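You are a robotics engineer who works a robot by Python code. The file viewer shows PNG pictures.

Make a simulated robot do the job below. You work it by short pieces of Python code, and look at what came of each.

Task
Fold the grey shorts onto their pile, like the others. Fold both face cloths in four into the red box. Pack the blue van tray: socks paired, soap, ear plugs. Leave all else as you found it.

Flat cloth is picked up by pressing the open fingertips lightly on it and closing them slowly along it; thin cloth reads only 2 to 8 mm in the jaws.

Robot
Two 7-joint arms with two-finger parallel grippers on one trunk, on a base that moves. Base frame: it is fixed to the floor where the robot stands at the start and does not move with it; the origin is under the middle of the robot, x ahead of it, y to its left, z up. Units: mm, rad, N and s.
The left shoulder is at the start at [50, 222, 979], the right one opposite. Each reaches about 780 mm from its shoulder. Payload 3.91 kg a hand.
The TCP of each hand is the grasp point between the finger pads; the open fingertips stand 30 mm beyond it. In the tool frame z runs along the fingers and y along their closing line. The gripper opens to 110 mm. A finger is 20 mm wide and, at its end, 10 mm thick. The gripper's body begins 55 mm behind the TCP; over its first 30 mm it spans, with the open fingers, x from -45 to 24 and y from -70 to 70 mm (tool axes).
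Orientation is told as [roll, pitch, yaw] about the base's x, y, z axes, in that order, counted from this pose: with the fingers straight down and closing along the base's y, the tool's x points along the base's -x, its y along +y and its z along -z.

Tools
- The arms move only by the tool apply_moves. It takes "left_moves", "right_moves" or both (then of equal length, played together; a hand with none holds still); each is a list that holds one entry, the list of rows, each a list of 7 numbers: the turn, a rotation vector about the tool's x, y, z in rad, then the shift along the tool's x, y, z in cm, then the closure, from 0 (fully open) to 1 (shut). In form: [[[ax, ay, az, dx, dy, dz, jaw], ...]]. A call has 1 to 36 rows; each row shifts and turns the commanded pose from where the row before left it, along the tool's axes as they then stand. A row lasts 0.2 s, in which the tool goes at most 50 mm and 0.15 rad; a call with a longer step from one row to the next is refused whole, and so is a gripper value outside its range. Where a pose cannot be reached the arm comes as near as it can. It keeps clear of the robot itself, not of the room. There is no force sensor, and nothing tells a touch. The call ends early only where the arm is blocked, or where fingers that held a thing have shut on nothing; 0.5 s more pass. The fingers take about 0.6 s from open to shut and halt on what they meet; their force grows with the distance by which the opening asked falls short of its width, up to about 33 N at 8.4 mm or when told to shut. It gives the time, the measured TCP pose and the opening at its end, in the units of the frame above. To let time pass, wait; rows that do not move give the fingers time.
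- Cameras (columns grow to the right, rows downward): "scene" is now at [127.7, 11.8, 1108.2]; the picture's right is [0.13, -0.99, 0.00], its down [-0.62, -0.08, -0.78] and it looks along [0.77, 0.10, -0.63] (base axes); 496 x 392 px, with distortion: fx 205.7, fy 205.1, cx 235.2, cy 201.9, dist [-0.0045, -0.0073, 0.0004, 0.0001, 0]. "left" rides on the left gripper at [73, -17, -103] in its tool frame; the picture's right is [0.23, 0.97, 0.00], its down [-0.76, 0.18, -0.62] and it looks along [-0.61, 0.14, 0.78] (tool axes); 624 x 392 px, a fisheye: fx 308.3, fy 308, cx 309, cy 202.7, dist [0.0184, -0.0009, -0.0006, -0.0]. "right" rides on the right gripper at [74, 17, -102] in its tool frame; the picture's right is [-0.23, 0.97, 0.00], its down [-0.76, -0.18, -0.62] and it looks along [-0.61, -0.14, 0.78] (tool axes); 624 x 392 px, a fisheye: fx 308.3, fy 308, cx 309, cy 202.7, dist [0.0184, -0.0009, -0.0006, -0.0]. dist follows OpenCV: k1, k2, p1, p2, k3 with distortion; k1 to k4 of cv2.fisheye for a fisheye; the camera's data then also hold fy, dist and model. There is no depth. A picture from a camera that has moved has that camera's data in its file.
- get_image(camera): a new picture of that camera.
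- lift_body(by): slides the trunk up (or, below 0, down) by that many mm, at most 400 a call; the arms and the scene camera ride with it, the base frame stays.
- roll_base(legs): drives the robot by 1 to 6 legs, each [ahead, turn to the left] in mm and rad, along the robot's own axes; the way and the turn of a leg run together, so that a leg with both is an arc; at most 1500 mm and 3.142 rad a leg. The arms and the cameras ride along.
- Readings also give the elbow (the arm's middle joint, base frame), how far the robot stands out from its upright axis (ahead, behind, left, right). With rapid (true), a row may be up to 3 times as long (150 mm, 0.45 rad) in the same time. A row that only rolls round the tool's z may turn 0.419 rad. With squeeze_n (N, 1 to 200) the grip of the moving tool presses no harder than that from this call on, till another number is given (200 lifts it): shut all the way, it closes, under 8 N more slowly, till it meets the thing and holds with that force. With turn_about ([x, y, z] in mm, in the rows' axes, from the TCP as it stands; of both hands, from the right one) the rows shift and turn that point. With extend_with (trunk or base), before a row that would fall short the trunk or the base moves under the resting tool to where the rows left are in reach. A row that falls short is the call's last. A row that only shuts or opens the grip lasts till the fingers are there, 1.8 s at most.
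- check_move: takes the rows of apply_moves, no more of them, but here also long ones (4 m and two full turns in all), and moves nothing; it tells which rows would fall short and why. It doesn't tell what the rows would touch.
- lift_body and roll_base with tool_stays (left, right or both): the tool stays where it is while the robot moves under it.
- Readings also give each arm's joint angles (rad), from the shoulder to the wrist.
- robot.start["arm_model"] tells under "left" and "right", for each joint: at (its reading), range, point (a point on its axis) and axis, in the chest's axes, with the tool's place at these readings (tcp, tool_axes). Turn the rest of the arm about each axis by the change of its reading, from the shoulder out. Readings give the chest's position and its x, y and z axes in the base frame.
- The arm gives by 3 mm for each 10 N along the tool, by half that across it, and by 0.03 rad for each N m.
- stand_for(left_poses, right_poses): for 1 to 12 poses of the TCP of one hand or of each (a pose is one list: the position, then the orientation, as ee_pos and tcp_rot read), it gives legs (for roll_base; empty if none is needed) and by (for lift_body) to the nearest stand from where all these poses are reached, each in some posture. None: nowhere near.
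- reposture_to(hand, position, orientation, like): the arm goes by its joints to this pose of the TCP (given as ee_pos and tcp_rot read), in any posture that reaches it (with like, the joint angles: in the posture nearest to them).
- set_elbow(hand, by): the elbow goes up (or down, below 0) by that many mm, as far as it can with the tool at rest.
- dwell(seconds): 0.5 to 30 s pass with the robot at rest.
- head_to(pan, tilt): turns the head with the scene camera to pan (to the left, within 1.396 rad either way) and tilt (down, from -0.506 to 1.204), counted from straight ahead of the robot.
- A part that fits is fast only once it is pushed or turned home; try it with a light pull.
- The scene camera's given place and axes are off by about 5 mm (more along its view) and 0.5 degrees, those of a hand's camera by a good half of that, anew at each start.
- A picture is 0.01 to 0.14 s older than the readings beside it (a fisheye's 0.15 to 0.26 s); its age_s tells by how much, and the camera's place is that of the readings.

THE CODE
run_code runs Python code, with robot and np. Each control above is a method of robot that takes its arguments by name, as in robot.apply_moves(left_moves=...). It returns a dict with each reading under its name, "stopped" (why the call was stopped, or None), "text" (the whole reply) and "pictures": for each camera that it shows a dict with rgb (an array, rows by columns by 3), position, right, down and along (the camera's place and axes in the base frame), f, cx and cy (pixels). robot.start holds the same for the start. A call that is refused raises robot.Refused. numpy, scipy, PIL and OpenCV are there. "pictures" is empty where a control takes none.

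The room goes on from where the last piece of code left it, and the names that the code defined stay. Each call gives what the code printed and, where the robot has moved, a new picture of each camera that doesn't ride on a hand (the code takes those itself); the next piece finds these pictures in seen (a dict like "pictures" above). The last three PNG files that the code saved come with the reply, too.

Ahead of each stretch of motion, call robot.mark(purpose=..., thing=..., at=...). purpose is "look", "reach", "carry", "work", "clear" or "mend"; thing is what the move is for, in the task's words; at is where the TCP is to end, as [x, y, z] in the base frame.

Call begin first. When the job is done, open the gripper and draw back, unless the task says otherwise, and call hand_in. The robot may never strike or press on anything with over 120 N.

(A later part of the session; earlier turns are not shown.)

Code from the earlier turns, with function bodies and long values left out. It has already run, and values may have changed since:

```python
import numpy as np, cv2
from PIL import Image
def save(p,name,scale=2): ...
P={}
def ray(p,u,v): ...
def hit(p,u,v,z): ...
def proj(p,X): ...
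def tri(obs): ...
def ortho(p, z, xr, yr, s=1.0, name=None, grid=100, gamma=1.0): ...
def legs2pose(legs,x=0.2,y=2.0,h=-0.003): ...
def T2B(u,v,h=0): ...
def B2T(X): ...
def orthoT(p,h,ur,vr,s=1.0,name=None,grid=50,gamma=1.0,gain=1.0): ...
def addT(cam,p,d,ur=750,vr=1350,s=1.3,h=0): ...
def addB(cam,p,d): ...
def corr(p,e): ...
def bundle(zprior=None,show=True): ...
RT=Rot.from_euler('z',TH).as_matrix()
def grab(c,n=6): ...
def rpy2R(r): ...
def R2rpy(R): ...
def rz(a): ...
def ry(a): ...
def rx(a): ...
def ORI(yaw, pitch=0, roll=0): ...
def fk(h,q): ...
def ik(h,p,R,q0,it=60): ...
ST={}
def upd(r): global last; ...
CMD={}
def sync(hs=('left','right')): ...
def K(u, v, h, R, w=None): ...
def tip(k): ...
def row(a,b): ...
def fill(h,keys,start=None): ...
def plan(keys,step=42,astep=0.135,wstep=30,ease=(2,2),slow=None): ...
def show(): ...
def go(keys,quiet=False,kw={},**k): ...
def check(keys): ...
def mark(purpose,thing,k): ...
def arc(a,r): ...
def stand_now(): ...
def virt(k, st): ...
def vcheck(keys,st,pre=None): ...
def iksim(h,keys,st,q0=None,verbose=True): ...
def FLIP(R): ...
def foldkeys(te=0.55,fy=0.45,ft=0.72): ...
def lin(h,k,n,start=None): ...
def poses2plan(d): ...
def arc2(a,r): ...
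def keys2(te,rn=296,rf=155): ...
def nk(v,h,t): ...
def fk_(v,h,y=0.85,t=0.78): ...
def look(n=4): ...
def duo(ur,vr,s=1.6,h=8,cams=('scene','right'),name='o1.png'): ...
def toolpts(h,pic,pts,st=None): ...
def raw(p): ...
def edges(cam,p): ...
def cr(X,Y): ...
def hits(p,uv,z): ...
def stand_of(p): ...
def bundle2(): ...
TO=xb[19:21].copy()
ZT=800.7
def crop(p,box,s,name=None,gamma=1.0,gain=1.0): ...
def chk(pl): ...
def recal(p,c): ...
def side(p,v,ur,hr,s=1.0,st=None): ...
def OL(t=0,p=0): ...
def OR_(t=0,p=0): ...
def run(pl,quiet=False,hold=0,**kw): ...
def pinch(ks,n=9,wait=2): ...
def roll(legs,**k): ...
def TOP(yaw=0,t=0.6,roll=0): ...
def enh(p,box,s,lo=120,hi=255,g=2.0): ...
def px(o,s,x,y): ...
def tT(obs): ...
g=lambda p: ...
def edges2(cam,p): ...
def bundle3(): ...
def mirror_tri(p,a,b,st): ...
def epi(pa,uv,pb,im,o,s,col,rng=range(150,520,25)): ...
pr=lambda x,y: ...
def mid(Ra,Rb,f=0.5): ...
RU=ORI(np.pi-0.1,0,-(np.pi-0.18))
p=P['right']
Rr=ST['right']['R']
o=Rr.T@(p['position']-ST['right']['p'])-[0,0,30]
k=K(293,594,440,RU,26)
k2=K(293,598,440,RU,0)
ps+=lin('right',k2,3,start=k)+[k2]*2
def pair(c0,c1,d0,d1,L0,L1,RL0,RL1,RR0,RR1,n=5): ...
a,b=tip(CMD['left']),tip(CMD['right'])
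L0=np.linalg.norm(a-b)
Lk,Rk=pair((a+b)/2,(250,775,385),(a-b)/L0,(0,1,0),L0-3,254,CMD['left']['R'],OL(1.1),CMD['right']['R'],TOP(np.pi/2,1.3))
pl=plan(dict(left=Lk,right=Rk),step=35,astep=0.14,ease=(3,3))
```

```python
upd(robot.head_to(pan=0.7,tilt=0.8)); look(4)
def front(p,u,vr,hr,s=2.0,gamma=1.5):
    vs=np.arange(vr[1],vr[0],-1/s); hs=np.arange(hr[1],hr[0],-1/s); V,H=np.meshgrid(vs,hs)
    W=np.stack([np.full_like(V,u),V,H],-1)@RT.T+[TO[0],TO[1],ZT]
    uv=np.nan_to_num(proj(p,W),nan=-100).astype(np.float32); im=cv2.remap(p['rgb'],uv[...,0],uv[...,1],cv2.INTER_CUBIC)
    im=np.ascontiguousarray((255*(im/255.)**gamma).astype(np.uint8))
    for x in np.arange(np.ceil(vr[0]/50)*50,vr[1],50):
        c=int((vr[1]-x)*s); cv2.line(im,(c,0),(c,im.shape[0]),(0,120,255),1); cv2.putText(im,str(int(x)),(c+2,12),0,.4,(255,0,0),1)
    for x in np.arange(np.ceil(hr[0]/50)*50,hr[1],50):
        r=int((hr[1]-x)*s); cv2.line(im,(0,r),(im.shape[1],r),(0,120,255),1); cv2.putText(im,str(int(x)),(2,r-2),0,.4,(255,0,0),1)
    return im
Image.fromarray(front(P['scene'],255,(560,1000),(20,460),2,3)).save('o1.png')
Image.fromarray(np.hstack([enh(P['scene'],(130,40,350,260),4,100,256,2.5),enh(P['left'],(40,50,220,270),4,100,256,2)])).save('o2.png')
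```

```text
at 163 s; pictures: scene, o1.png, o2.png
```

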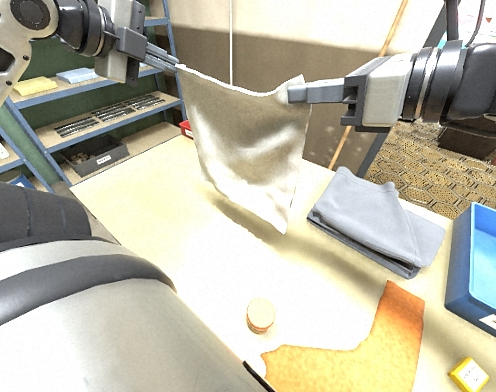

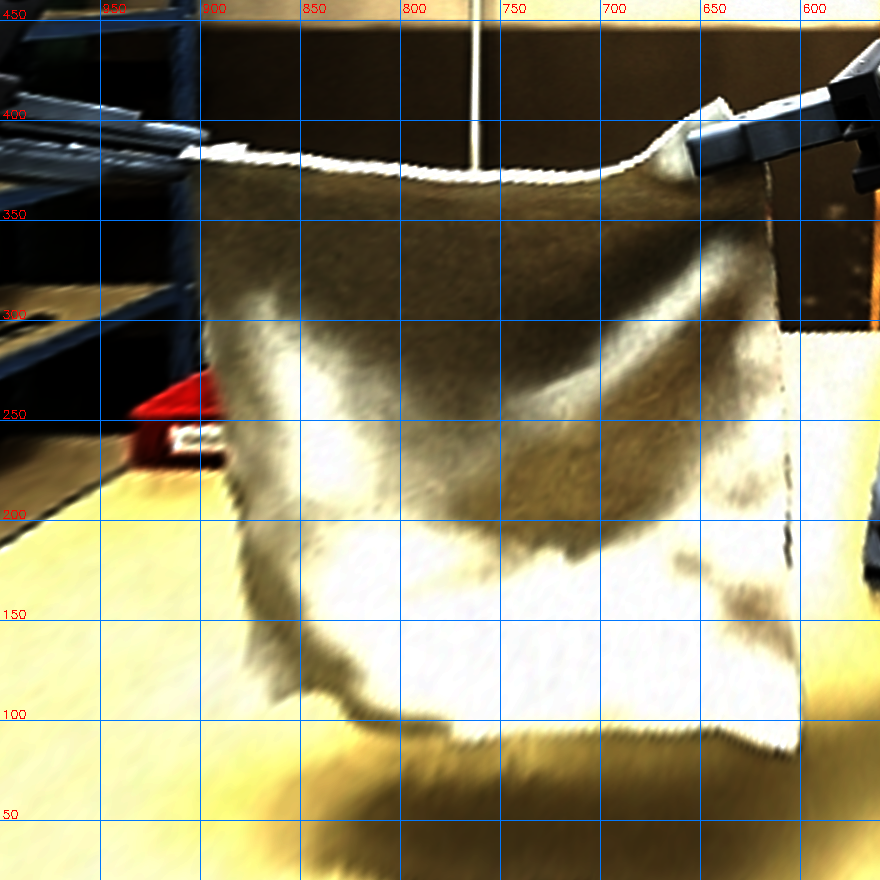

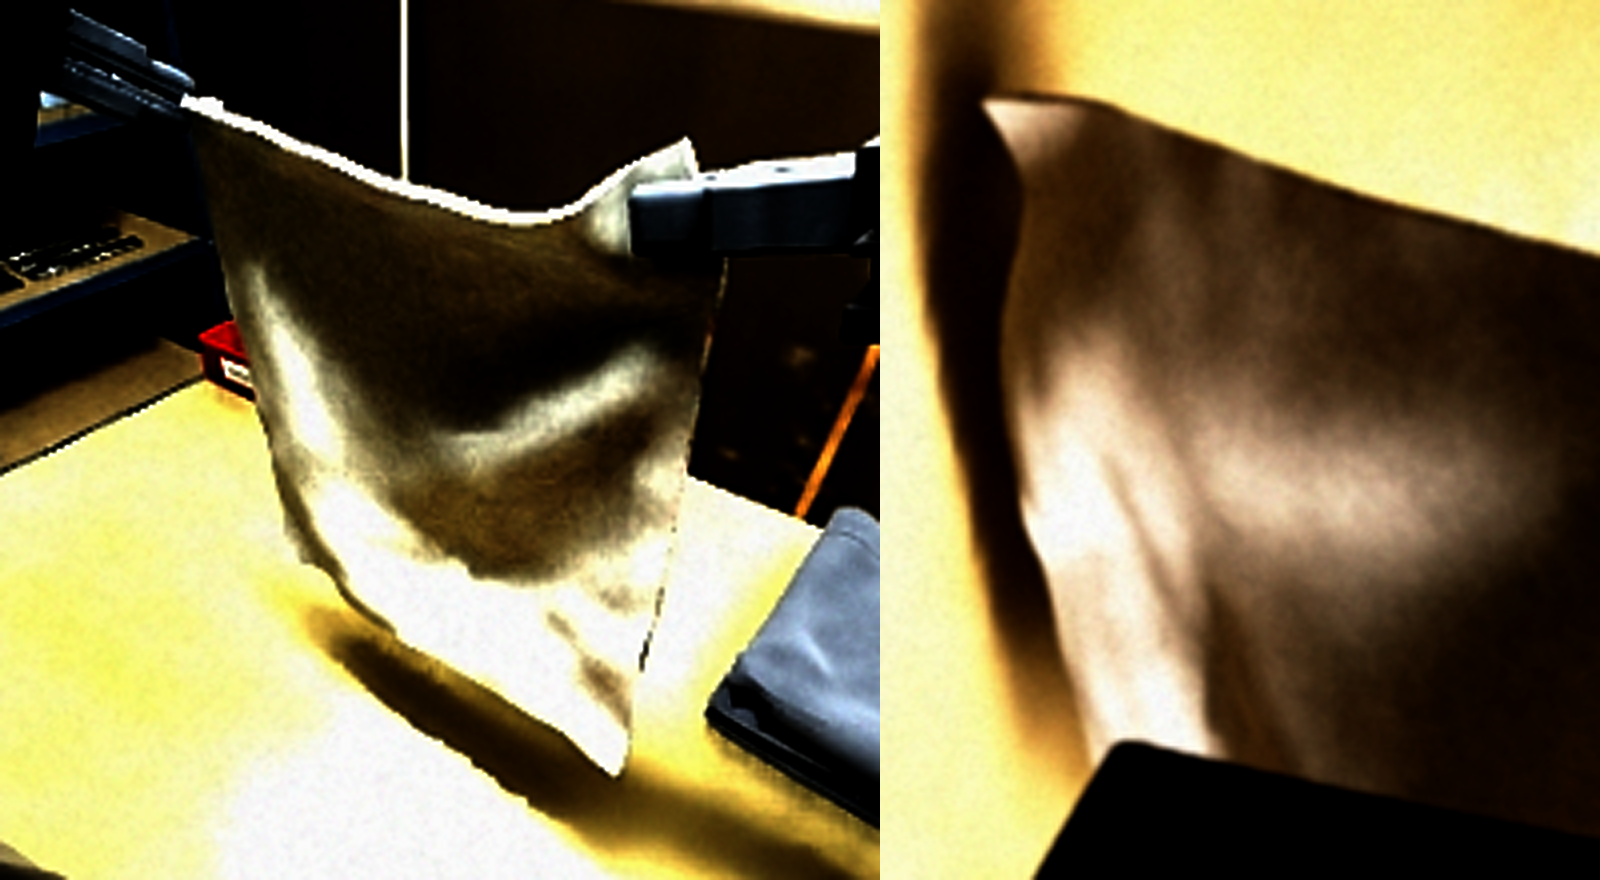

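```python
RRa=TOP(np.pi/2,1.3); RRb=ORI(0,0,0.8)
def LR(u,h,f,vL=947,vR=680,du=0,dh=0):
    return K(u,vL,h,OL(1.1-0.3*f),0),K(u+du,vR,h+dh,mid(RRa,RRb,f),0)
A=[LR(165,325,0,dh=-6),LR(185,290,0,dh=-8),LR(250,228,0,dh=-8),LR(322,158,0.05,dh=-8)]
B=[LR(295,112,0.35),LR(240,62,0.7,du=5),LR(195,24,1,du=10)]
check(dict(left=[a[0] for a in A+B],right=[a[1] for a in A+B]))
mark("work","fold the white face cloth in half",A[-1][1])
pl=plan(dict(left=[a[0] for a in A],right=[a[1] for a in A]),step=26,ease=(2,2))
if chk(pl):
    run(pl,hold=2); look(4); duo((50,450),(600,1050),s=1.8,h=3,cams=('scene','left')); save(P['right'],'right.png'); save(P['left'],'left.png')
```

```text
every row is in reach
NOTE ["left joints allow a turn about the tool's z of: [4.887, -4.887]", "right joints allow a turn about the tool's z of: [2.443, -4.014]"]
rows 18
left tip [322.3 946.5 156.5] cmd [322. 947. 158.] ang err 0.003 w 2.2 q [ 2.55  2.14 -2.52  1.96  1.09 -0.61 -1.54] elb [-160.  935.  232.]
right tip [320.4 682.8 150.1] cmd [322. 680. 150.] ang err 0.008 w 3.2 q [ 1.56  0.01 -2.12  1.24 -2.49 -0.45  0.88] elb [210. 247. 353.]
chest [-138.  457.  367.] hd 0.002 t 167.2
at 167 s; pictures: scene, o1.png, right.png, left.png
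```

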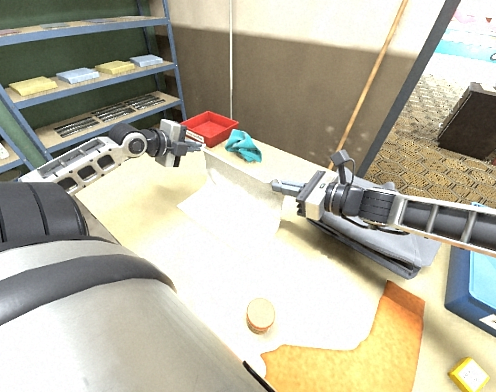

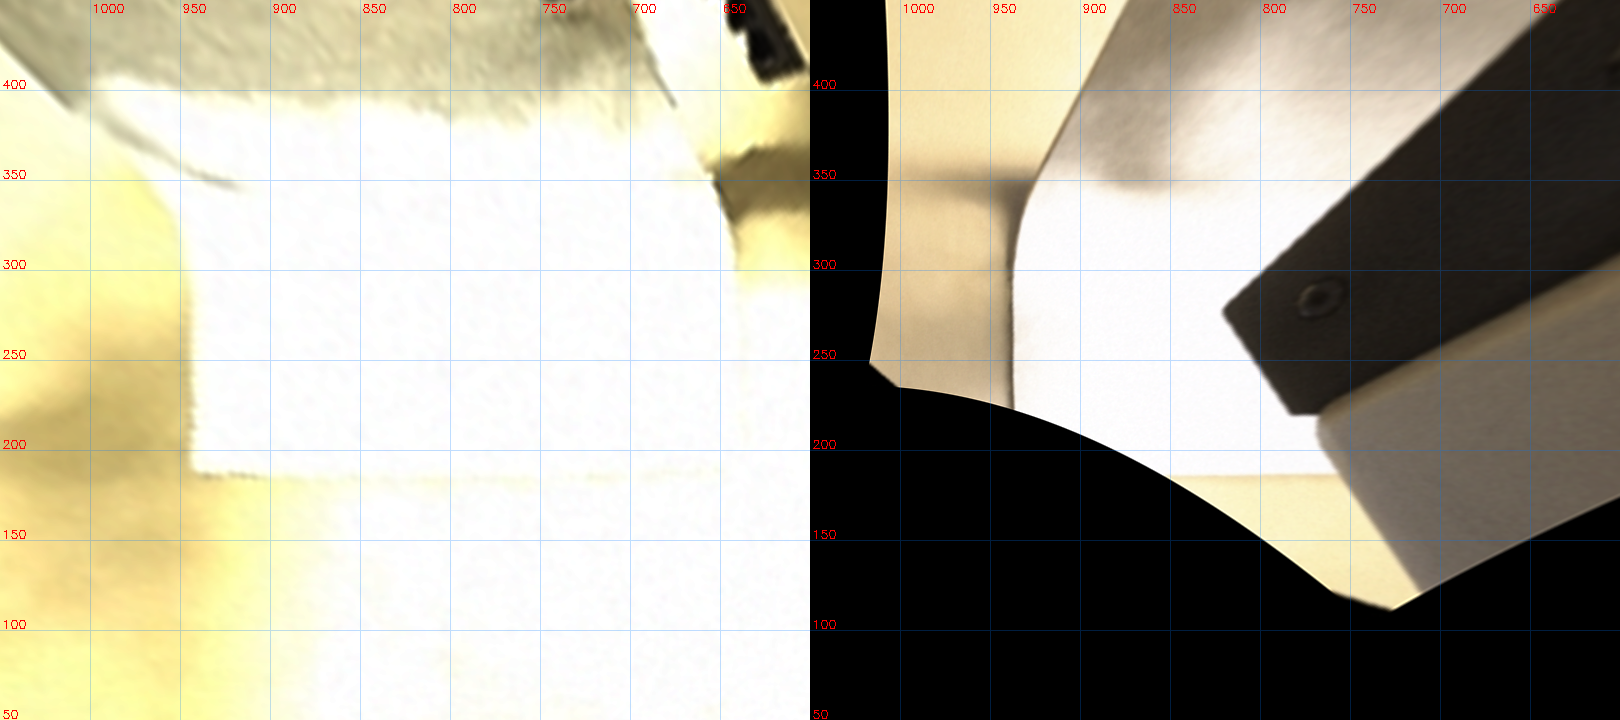

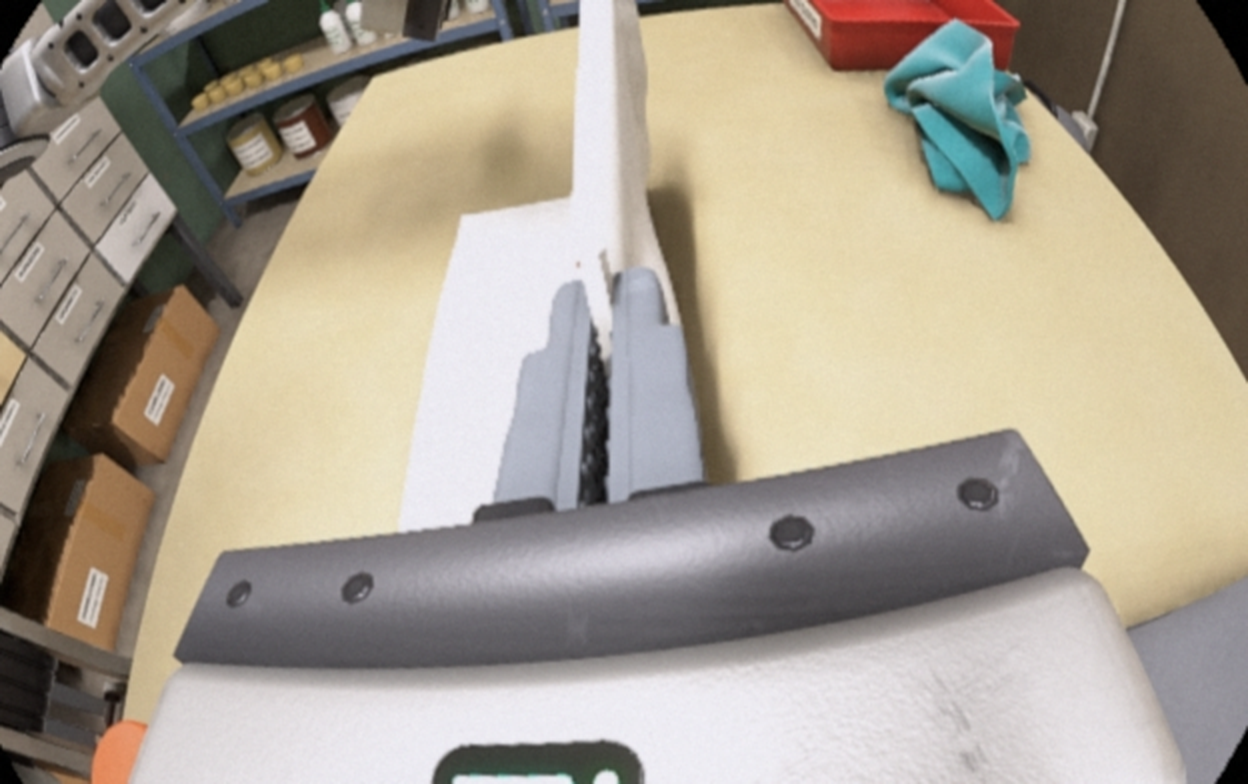

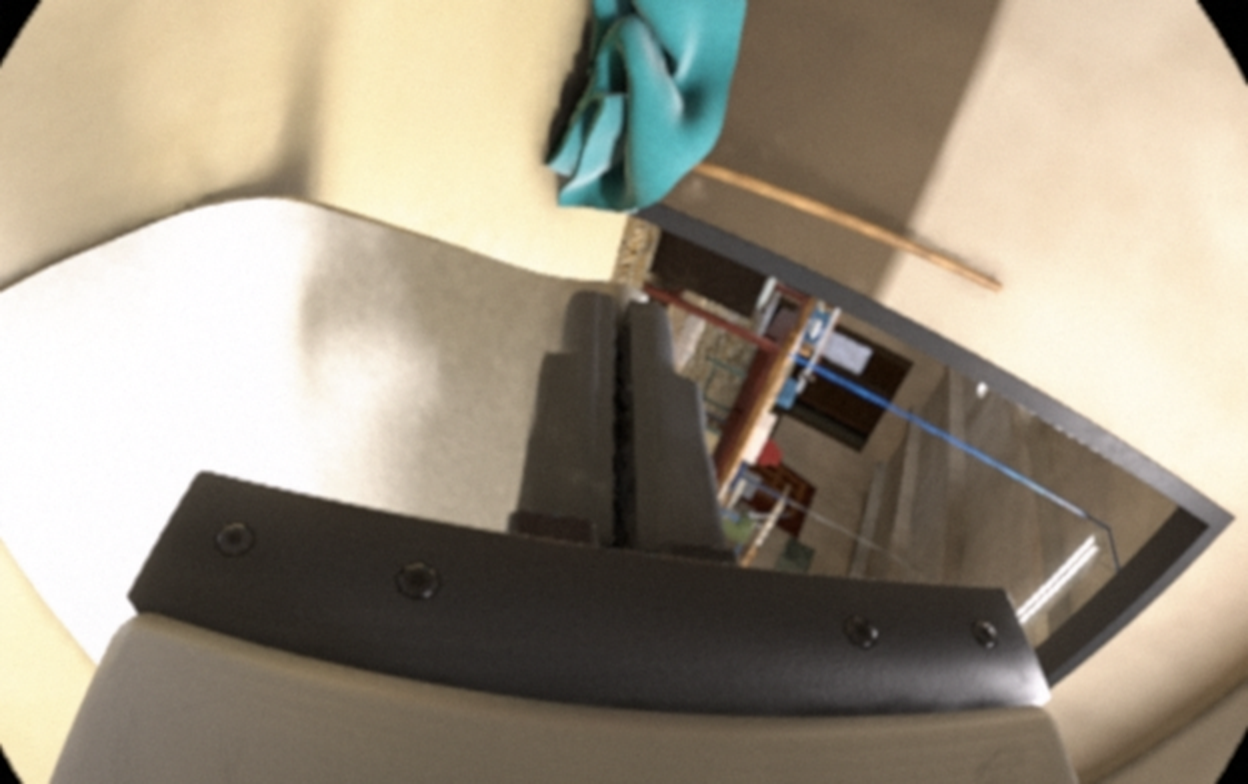

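```python
B=[LR(298,114,0.35,943,680,du=3,dh=-6),LR(243,62,0.7,939,676,du=7,dh=-3),LR(194,22,1,938,675,du=10)]
mark("work","fold the white face cloth in half",B[-1][1])
pl=plan(dict(left=[a[0] for a in B],right=[a[1] for a in B]),step=26,astep=0.145,ease=(2,2))
if chk(pl):
    run(pl,hold=2); look(4); save(P['right'],'right.png'); save(P['left'],'left.png'); duo((50,450),(600,1050),s=1.8,h=5,cams=('scene','right'))
```

```text
NOTE ["left joints allow a turn about the tool's z of: [4.014, -4.887]", "right joints allow a turn about the tool's z of: [5.061, -2.793]"]
rows 15
left tip [194.5 938.6  21.6] cmd [194. 938.  22.] ang err 0.005 w 2.2 q [ 2.15  2.31 -2.49  2.01  1.1  -0.54 -1.68] elb [-240.  907.  250.]
right tip [204.2 676.4  22.7] cmd [204. 675.  22.] ang err 0.006 w 3.2 q [ 1.62 -0.18 -2.31  1.53 -2.64  0.07 -0.34] elb [203. 303. 368.]
chest [-138.  457.  368.] hd 0.002 t 170.4
at 170 s; pictures: scene, right.png, left.png, o1.png
```

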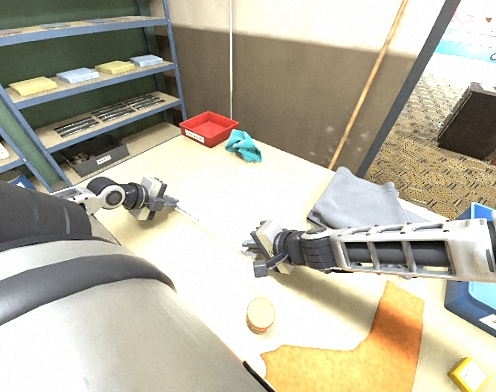

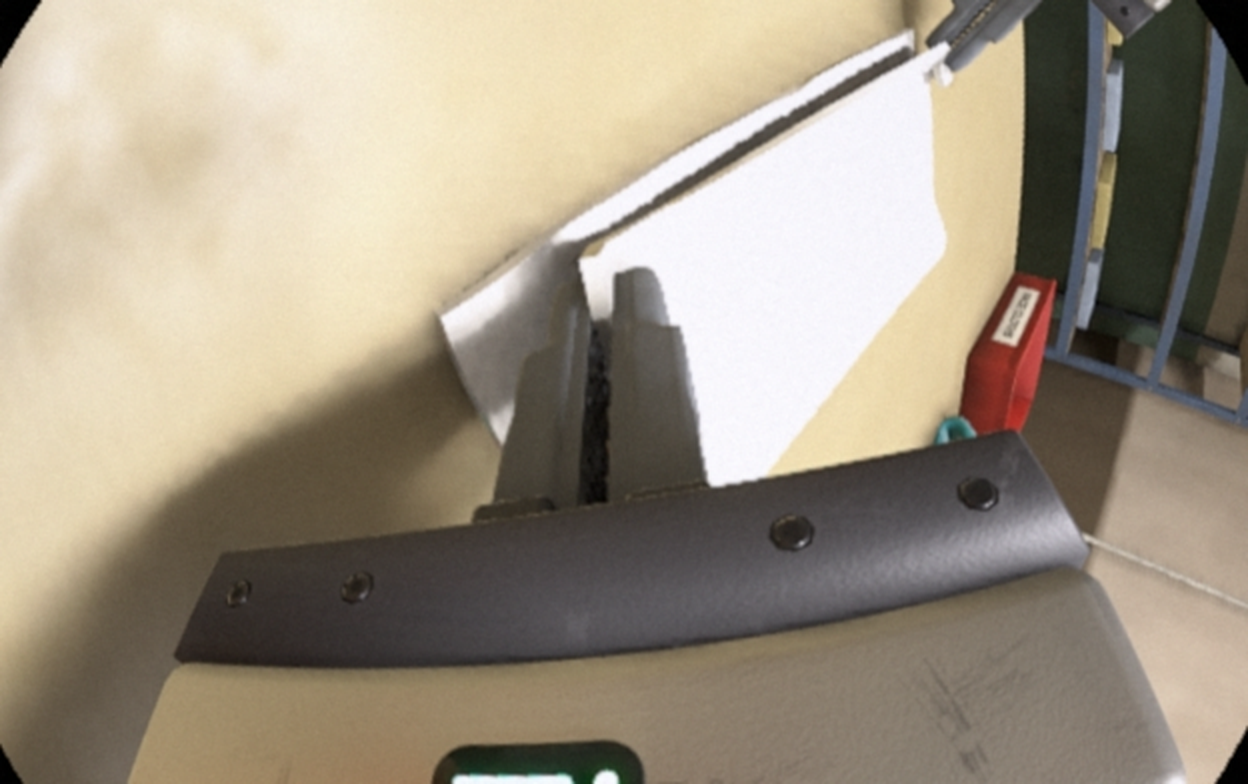

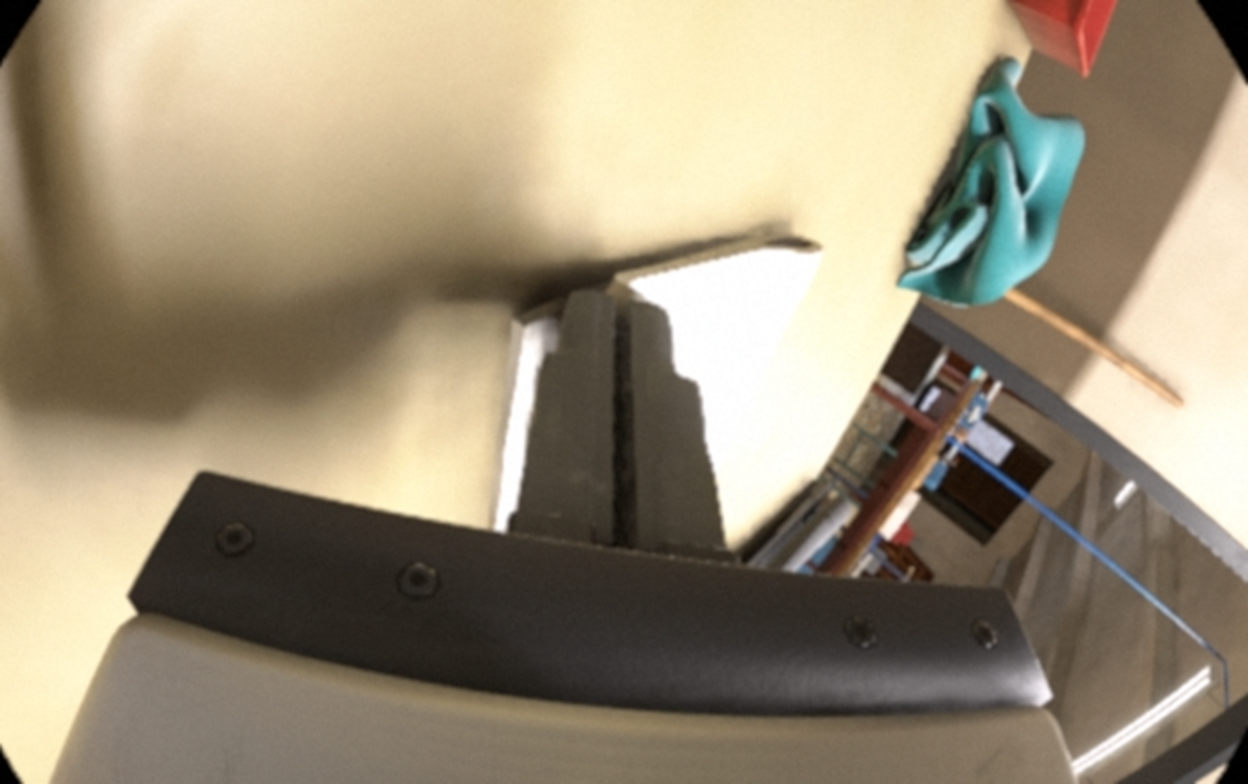

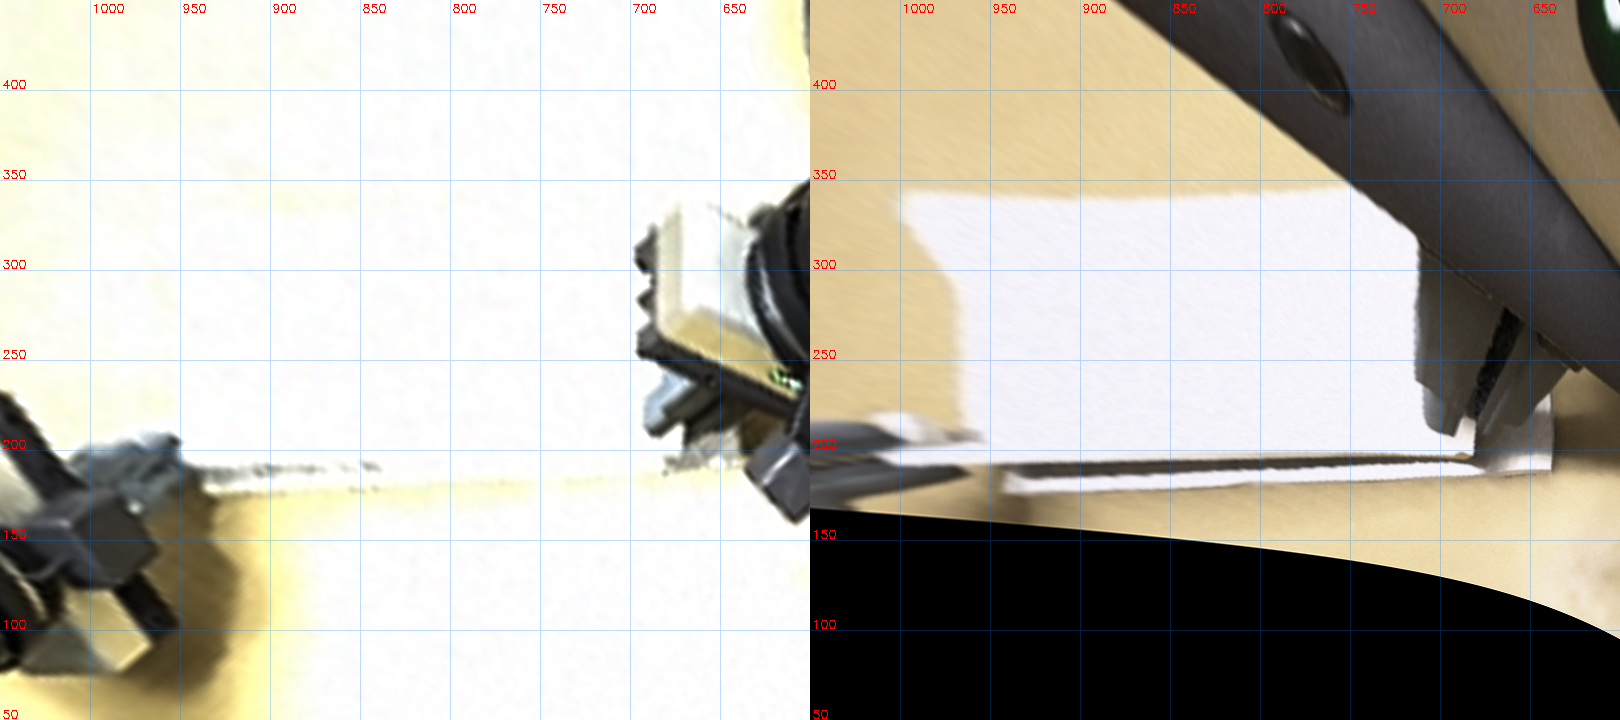

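```python
show()
look(3)
save(P['scene'],'s.png',2); save(P['left'],'l.png',2); save(P['right'],'r.png',2)
```

```text
left tip [194.5 938.6  21.6] cmd [194. 938.  22.] ang err 0.005 w 2.2 q [ 2.15  2.31 -2.49  2.01  1.1  -0.54 -1.68] elb [-240.  907.  250.]
right tip [204.2 676.4  22.7] cmd [204. 675.  22.] ang err 0.006 w 3.2 q [ 1.62 -0.18 -2.31  1.53 -2.64  0.07 -0.34] elb [203. 303. 368.]
chest [-138.  457.  368.] hd 0.002 t 170.4
at 170 s; pictures: s.png, l.png, r.png
```

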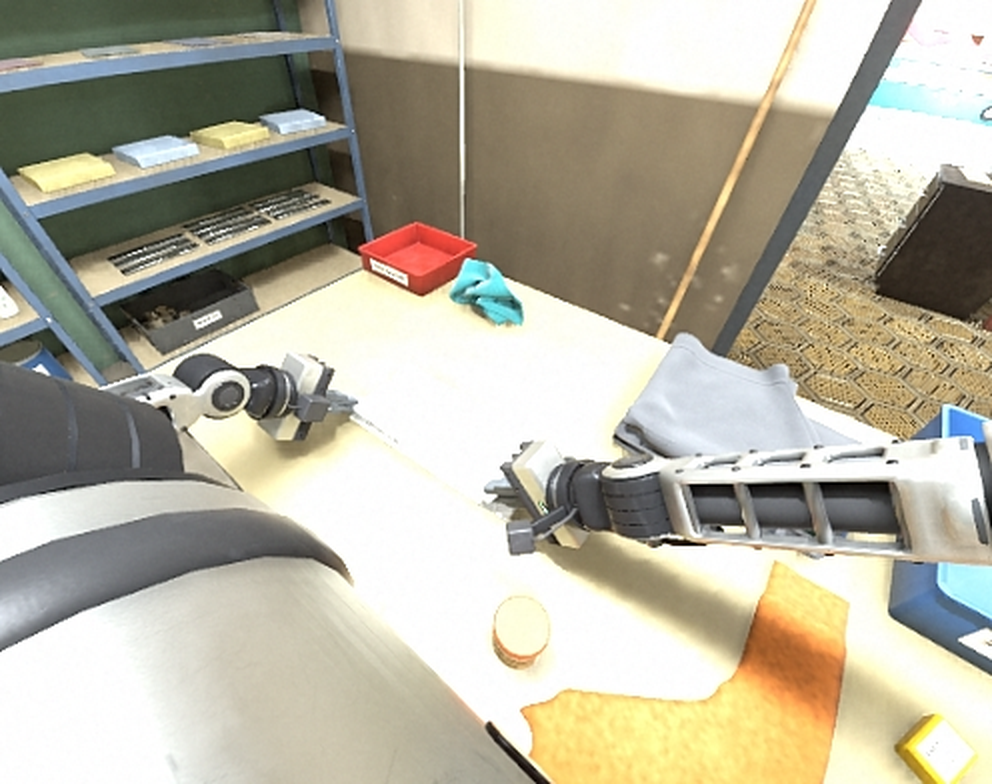

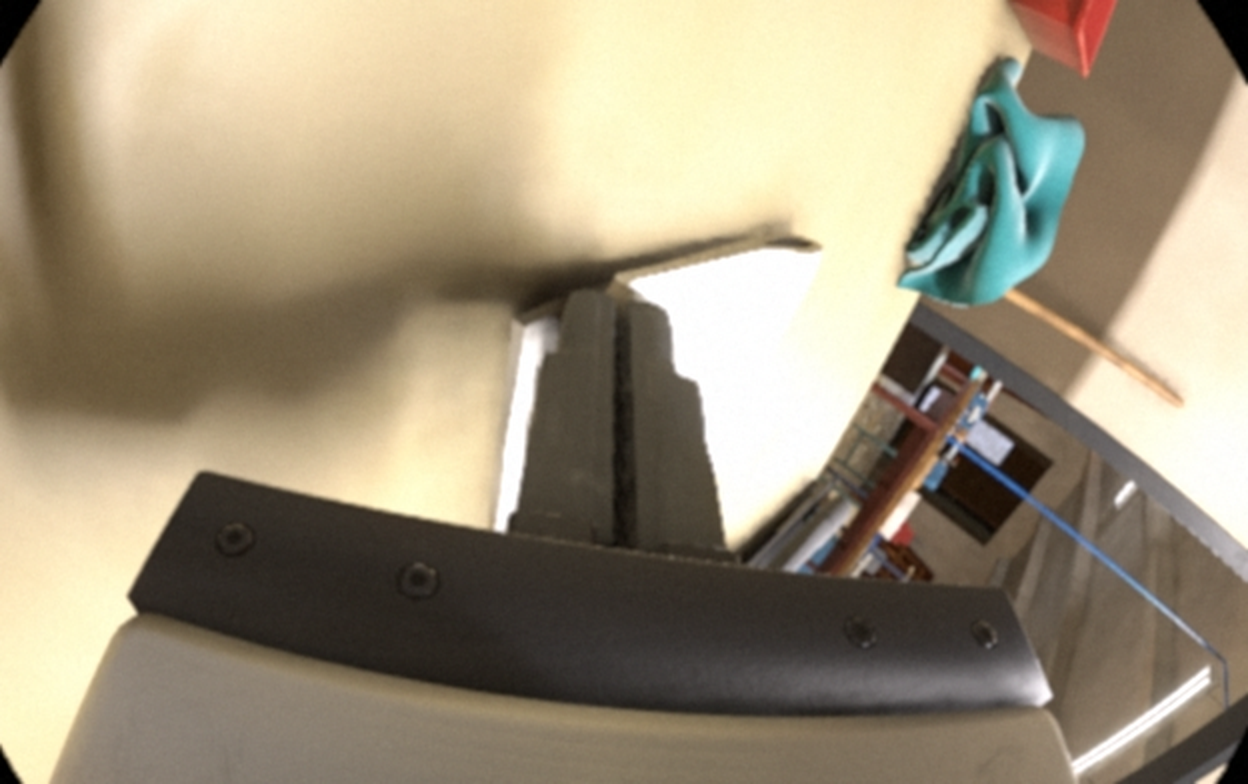

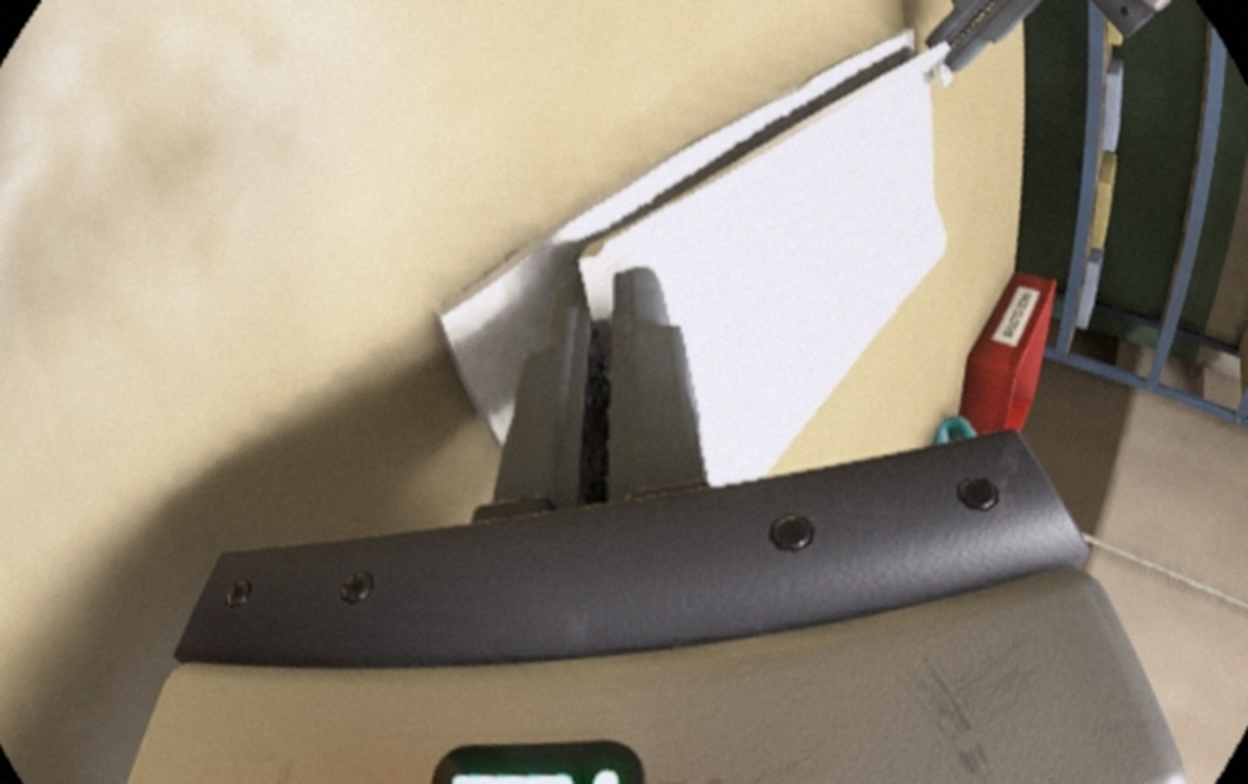

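```python
pr=P['right']
def H(p,x,y,h): return np.round(B2T(hit(p,x,y,ZT+h)),1)
for nm,(x,y),hs in [('bot R corner',(440,316),[2,4]),('bot mid',(700,145),[2,4]),('bot L corner',(912,30),[2,4]),('top at R',(600,240),[12,18,24]),('top mid',(770,143),[8,12,18,24]),('top L',(930,52),[12,18,24]),('fold L',(947,245),[4,10,15]),('fold mid',(800,440),[4,10,15])]:
    print(nm,[list(H(pr,x/2,y/2,h)) for h in hs])
pl_=P['left']
for nm,(x,y),hs in [('bot L corner',(514,320),[2,4]),('top L',(615,277),[12,18,24]),('fold L',(820,246),[4,10,15])]:
    print(nm,[list(H(pl_,x/2,y/2,h)) for h in hs])
Image.fromarray(enh(pr,(200,0,500,260),4,lo=60,hi=255,g=1.5)).save('a.png')
duo((130,400),(580,1000),1.8,h=5,cams=('right','left'))
```

```text
bot R corner [[np.float64(190.8), np.float64(640.0), np.float64(2.0)], [np.float64(189.8), np.float64(639.2), np.float64(4.0)]]
bot mid [[np.float64(186.5), np.float64(744.1), np.float64(2.0)], [np.float64(185.6), np.float64(741.8), np.float64(4.0)]]
bot L corner [[np.float64(178.4), np.float64(949.9), np.float64(2.0)], [np.float64(177.7), np.float64(944.3), np.float64(4.0)]]
top at R [[np.float64(192.2), np.float64(685.4), np.float64(12.0)], [np.float64(189.0), np.float64(680.7), np.float64(18.0)], [np.float64(185.8), np.float64(675.9), np.float64(24.0)]]
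top mid [[np.float64(195.8), np.float64(776.1), np.float64(8.0)], [np.float64(193.6), np.float64(770.1), np.float64(12.0)], [np.float64(190.3), np.float64(761.1), np.float64(18.0)], [np.float64(187.1), np.float64(752.1), np.float64(24.0)]]
top L [[np.float64(190.9), np.float64(949.8), np.float64(12.0)], [np.float64(187.8), np.float64(931.7), np.float64(18.0)], [np.float64(184.6), np.float64(913.7), np.float64(24.0)]]
fold L [[np.float64(343.3), np.float64(1008.3), np.float64(4.0)], [np.float64(333.2), np.float64(988.6), np.float64(10.0)], [np.float64(324.7), np.float64(972.1), np.float64(15.0)]]
fold mid [[np.float64(352.6), np.float64(784.3), np.float64(4.0)], [np.float64(342.0), np.float64(775.2), np.float64(10.0)], [np.float64(333.2), np.float64(767.6), np.float64(15.0)]]
bot L corner [[np.float64(181.6), np.float64(933.4), np.float64(2.0)], [np.float64(179.8), np.float64(935.0), np.float64(4.0)]]
top L [[np.float64(205.2), np.float64(946.2), np.float64(12.0)], [np.float64(197.4), np.float64(950.9), np.float64(18.0)], [np.float64(189.6), np.float64(955.6), np.float64(24.0)]]
fold L [[np.float64(362.8), np.float64(929.6), np.float64(4.0)], [np.float64(346.0), np.float64(935.0), np.float64(10.0)], [np.float64(332.0), np.float64(939.4), np.float64(15.0)]]
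at 170 s; pictures: a.png, o1.png
```

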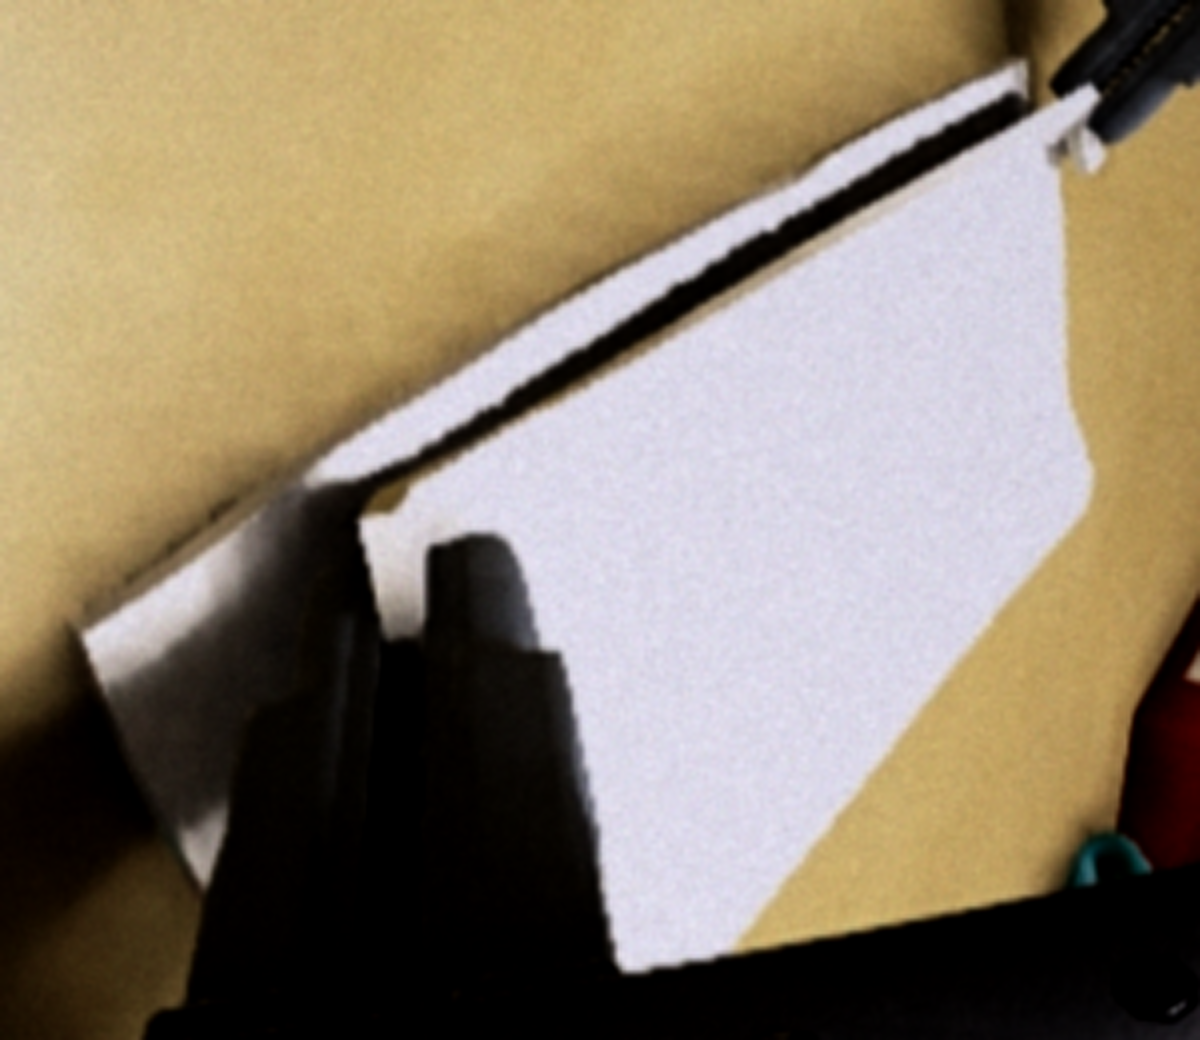

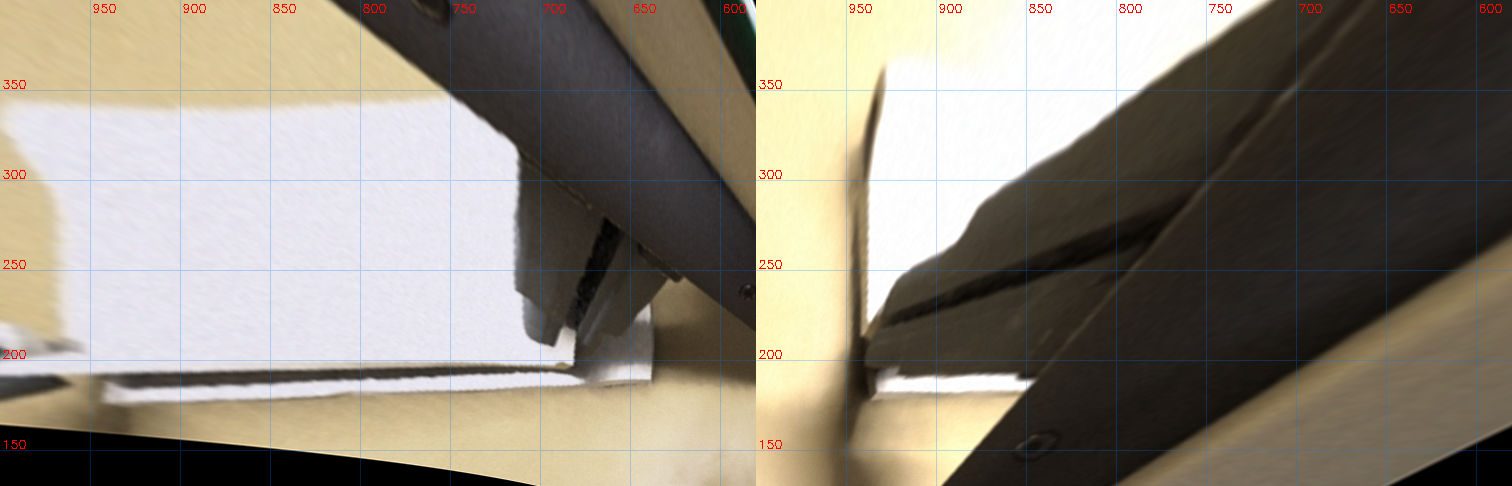

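```python
kL=[K(184,938,20,OL(.8),0),K(185,938,23,OL(.8),22),K(160,940,50,OL(.8),30),K(185,885,105,mid(OL(.8),ORI(0,0,0),.5),55),K(250,792,100,ORI(0,0,0),76)]
kR=[K(204,675,21,ORI(0,0,.8),0),K(204,676,24,ORI(0,0,.8),22),K(204,640,55,ORI(0,0,.8),30),K(205,580,125,ORI(0,0,.8),30),K(205,520,190,ORI(0,0,.8),30)]
st=stand_now(); print(st)
iksim('left',kL+[K(258,790,2,ORI(0,0,0),76)],st); iksim('right',kR,st)
check(dict(left=kL,right=kR))
# shelves
ps=P['scene']
```

```text
(np.float64(-137.73756139736255), np.float64(456.5549430736769), np.float64(0.0023999999999999994), np.float64(368.0999999999999))
l [184. 938.  20.] err 0 0.00 [ 2.11  2.33 -2.48  2.03  1.11 -0.53 -1.7 ] reach 344 elb [-249.  902.  253.] wr [ 26. 938. 174.]
l [185. 938.  23.] err 0 0.00 [ 2.11  2.33 -2.47  2.03  1.11 -0.54 -1.69] reach 342 elb [-249.  903.  254.] wr [ 27. 938. 176.]
l [160. 940.  50.] err 0 0.00 [ 1.97  2.38 -2.31  2.12  1.22 -0.56 -1.76] reach 322 elb [-273.  894.  276.] wr [  2. 940. 203.]
l [185. 885. 105.] err 0 0.00 [ 2.43  2.09 -2.46  2.36  0.91 -1.47 -0.36] reach 261 elb [-167.  943.  254.] wr [101. 848. 305.]
l [250. 792. 100.] err 0 0.00 [ 2.14  1.16 -2.43  1.96  1.66 -1.19  0.69] reach 360 elb [ 30. 946. 426.] wr [250. 792. 320.]
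l [258. 790.   2.] err 0 0.00 [ 1.86  1.02 -2.47  1.82  1.57 -0.9   0.73] reach 392 elb [ 76. 926. 400.] wr [258. 790. 222.]
r [204. 675.  21.] err 0 0.00 [ 1.62 -0.18 -2.31  1.53 -2.64  0.07 -0.34] reach 450 elb [203. 303. 368.] wr [204. 517. 174.]
r [204. 676.  24.] err 0 0.00 [ 1.63 -0.19 -2.31  1.54 -2.63  0.07 -0.34] reach 449 elb [203. 304. 371.] wr [204. 518. 177.]
r [204. 640.  55.] err 0 0.00 [ 1.73 -0.06 -2.29  1.71 -2.64  0.09 -0.34] reach 414 elb [207. 267. 401.] wr [204. 482. 208.]
r [205. 580. 125.] err 0 0.00 [ 1.98  0.13 -2.32  1.96 -2.61  0.02 -0.32] reach 359 elb [190. 211. 475.] wr [205. 422. 278.]
r [205. 520. 190.] err 0 0.00 [ 2.28  0.28 -2.43  2.13 -2.59 -0.16 -0.28] reach 320 elb [143. 165. 545.] wr [205. 362. 343.]
every row is in reach
at 170 s; pictures: scene
```

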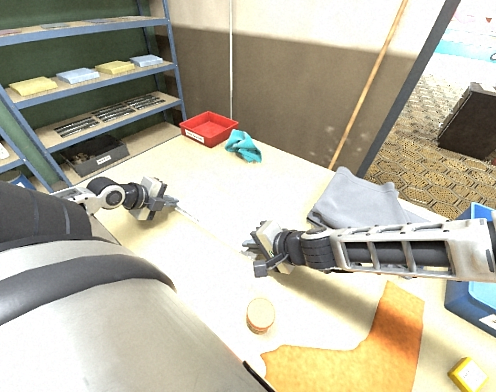

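```python
kL=[K(184,938,20,OL(.8),0),K(185,938,23,OL(.8),22),K(166,940,46,OL(.8),30),K(215,880,90,mid(OL(.8),ORI(0,0,0),.5),55),K(255,790,90,ORI(0,0,0),76)]
kR=[K(204,675,21,ORI(0,0,.8),0),K(204,676,24,ORI(0,0,.8),22),K(204,642,55,ORI(0,0,.8),30),K(215,600,115,ORI(0,0,.7),30),K(240,560,180,ORI(0,0,.6),30)]
iksim('left',kL,st); iksim('right',kR,st)
mark('work','white face cloth',kL[0])
run(plan(dict(left=kL[:2],right=kR[:2]),slow=[6,3]),quiet=True)
mark('reach','white face cloth',kL[-1])
run(plan(dict(left=kL[2:],right=kR[2:]),slow=[2,1,1]),hold=1)
look(4)
duo((130,400),(580,1000),1.8,h=6,cams=('right','left'))
save(P['left'],'l.png',2); save(P['right'],'r.png',2)
```

```text
l [184. 938.  20.] err 0 0.00 [ 2.11  2.33 -2.48  2.03  1.11 -0.53 -1.7 ] reach 344 elb [-249.  902.  253.] wr [ 26. 938. 174.]
l [185. 938.  23.] err 0 0.00 [ 2.11  2.33 -2.47  2.03  1.11 -0.54 -1.69] reach 342 elb [-249.  903.  254.] wr [ 27. 938. 176.]
l [166. 940.  46.] err 0 0.00 [ 2.    2.37 -2.34  2.1   1.19 -0.56 -1.74] reach 326 elb [-268.  897.  272.] wr [  8. 940. 199.]
l [215. 880.  90.] err 0 0.00 [ 2.28  1.83 -2.49  2.27  0.93 -1.26 -0.16] reach 285 elb [-128.  970.  314.] wr [131. 843. 290.]
l [255. 790.  90.] err 0 0.00 [ 2.1   1.13 -2.43  1.93  1.66 -1.15  0.69] reach 366 elb [ 39. 942. 426.] wr [255. 790. 310.]
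r [204. 675.  21.] err 0 0.00 [ 1.62 -0.18 -2.31  1.53 -2.64  0.07 -0.34] reach 450 elb [203. 303. 368.] wr [204. 517. 174.]
r [204. 676.  24.] err 0 0.00 [ 1.63 -0.19 -2.31  1.54 -2.63  0.07 -0.34] reach 449 elb [203. 304. 371.] wr [204. 518. 177.]
r [204. 642.  55.] err 0 0.00 [ 1.73 -0.06 -2.29  1.7  -2.64  0.08 -0.34] reach 416 elb [207. 269. 401.] wr [204. 484. 208.]
r [215. 600. 115.] err 0 0.00 [ 2.08 -0.08 -2.4   1.85 -2.51 -0.07 -0.24] reach 385 elb [178. 272. 500.] wr [215. 458. 283.]
r [240. 560. 180.] err 0 0.00 [ 2.38 -0.08 -2.49  1.85 -2.71 -0.34  0.1 ] reach 384 elb [129. 270. 570.] wr [240. 436. 362.]
NOTE ["left joints allow a turn about the tool's z of: [4.014, -4.887]", "right joints allow a turn about the tool's z of: [5.061, -2.793]"]
NOTE ["left joints allow a turn about the tool's z of: [3.665, -2.269]", "right joints allow a turn about the tool's z of: [3.142, -3.142]"]
rows 18
left tip [256.1 791.   89. ] cmd [255. 790.  90.] ang err 0.004 w 75.5 q [ 1.82  1.22 -2.07  1.93  1.56 -1.3   0.7 ] elb [ 30. 951. 388.]
right tip [239.9 561.  180. ] cmd [240. 560. 180.] ang err 0.005 w 29.4 q [ 2.43 -0.16 -2.56  1.85 -2.42 -0.39 -0.14] elb [116. 291. 578.]
chest [-138.  457.  367.] hd 0.002 t 176.9
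at 177 s; pictures: scene, o1.png, l.png, r.png
```

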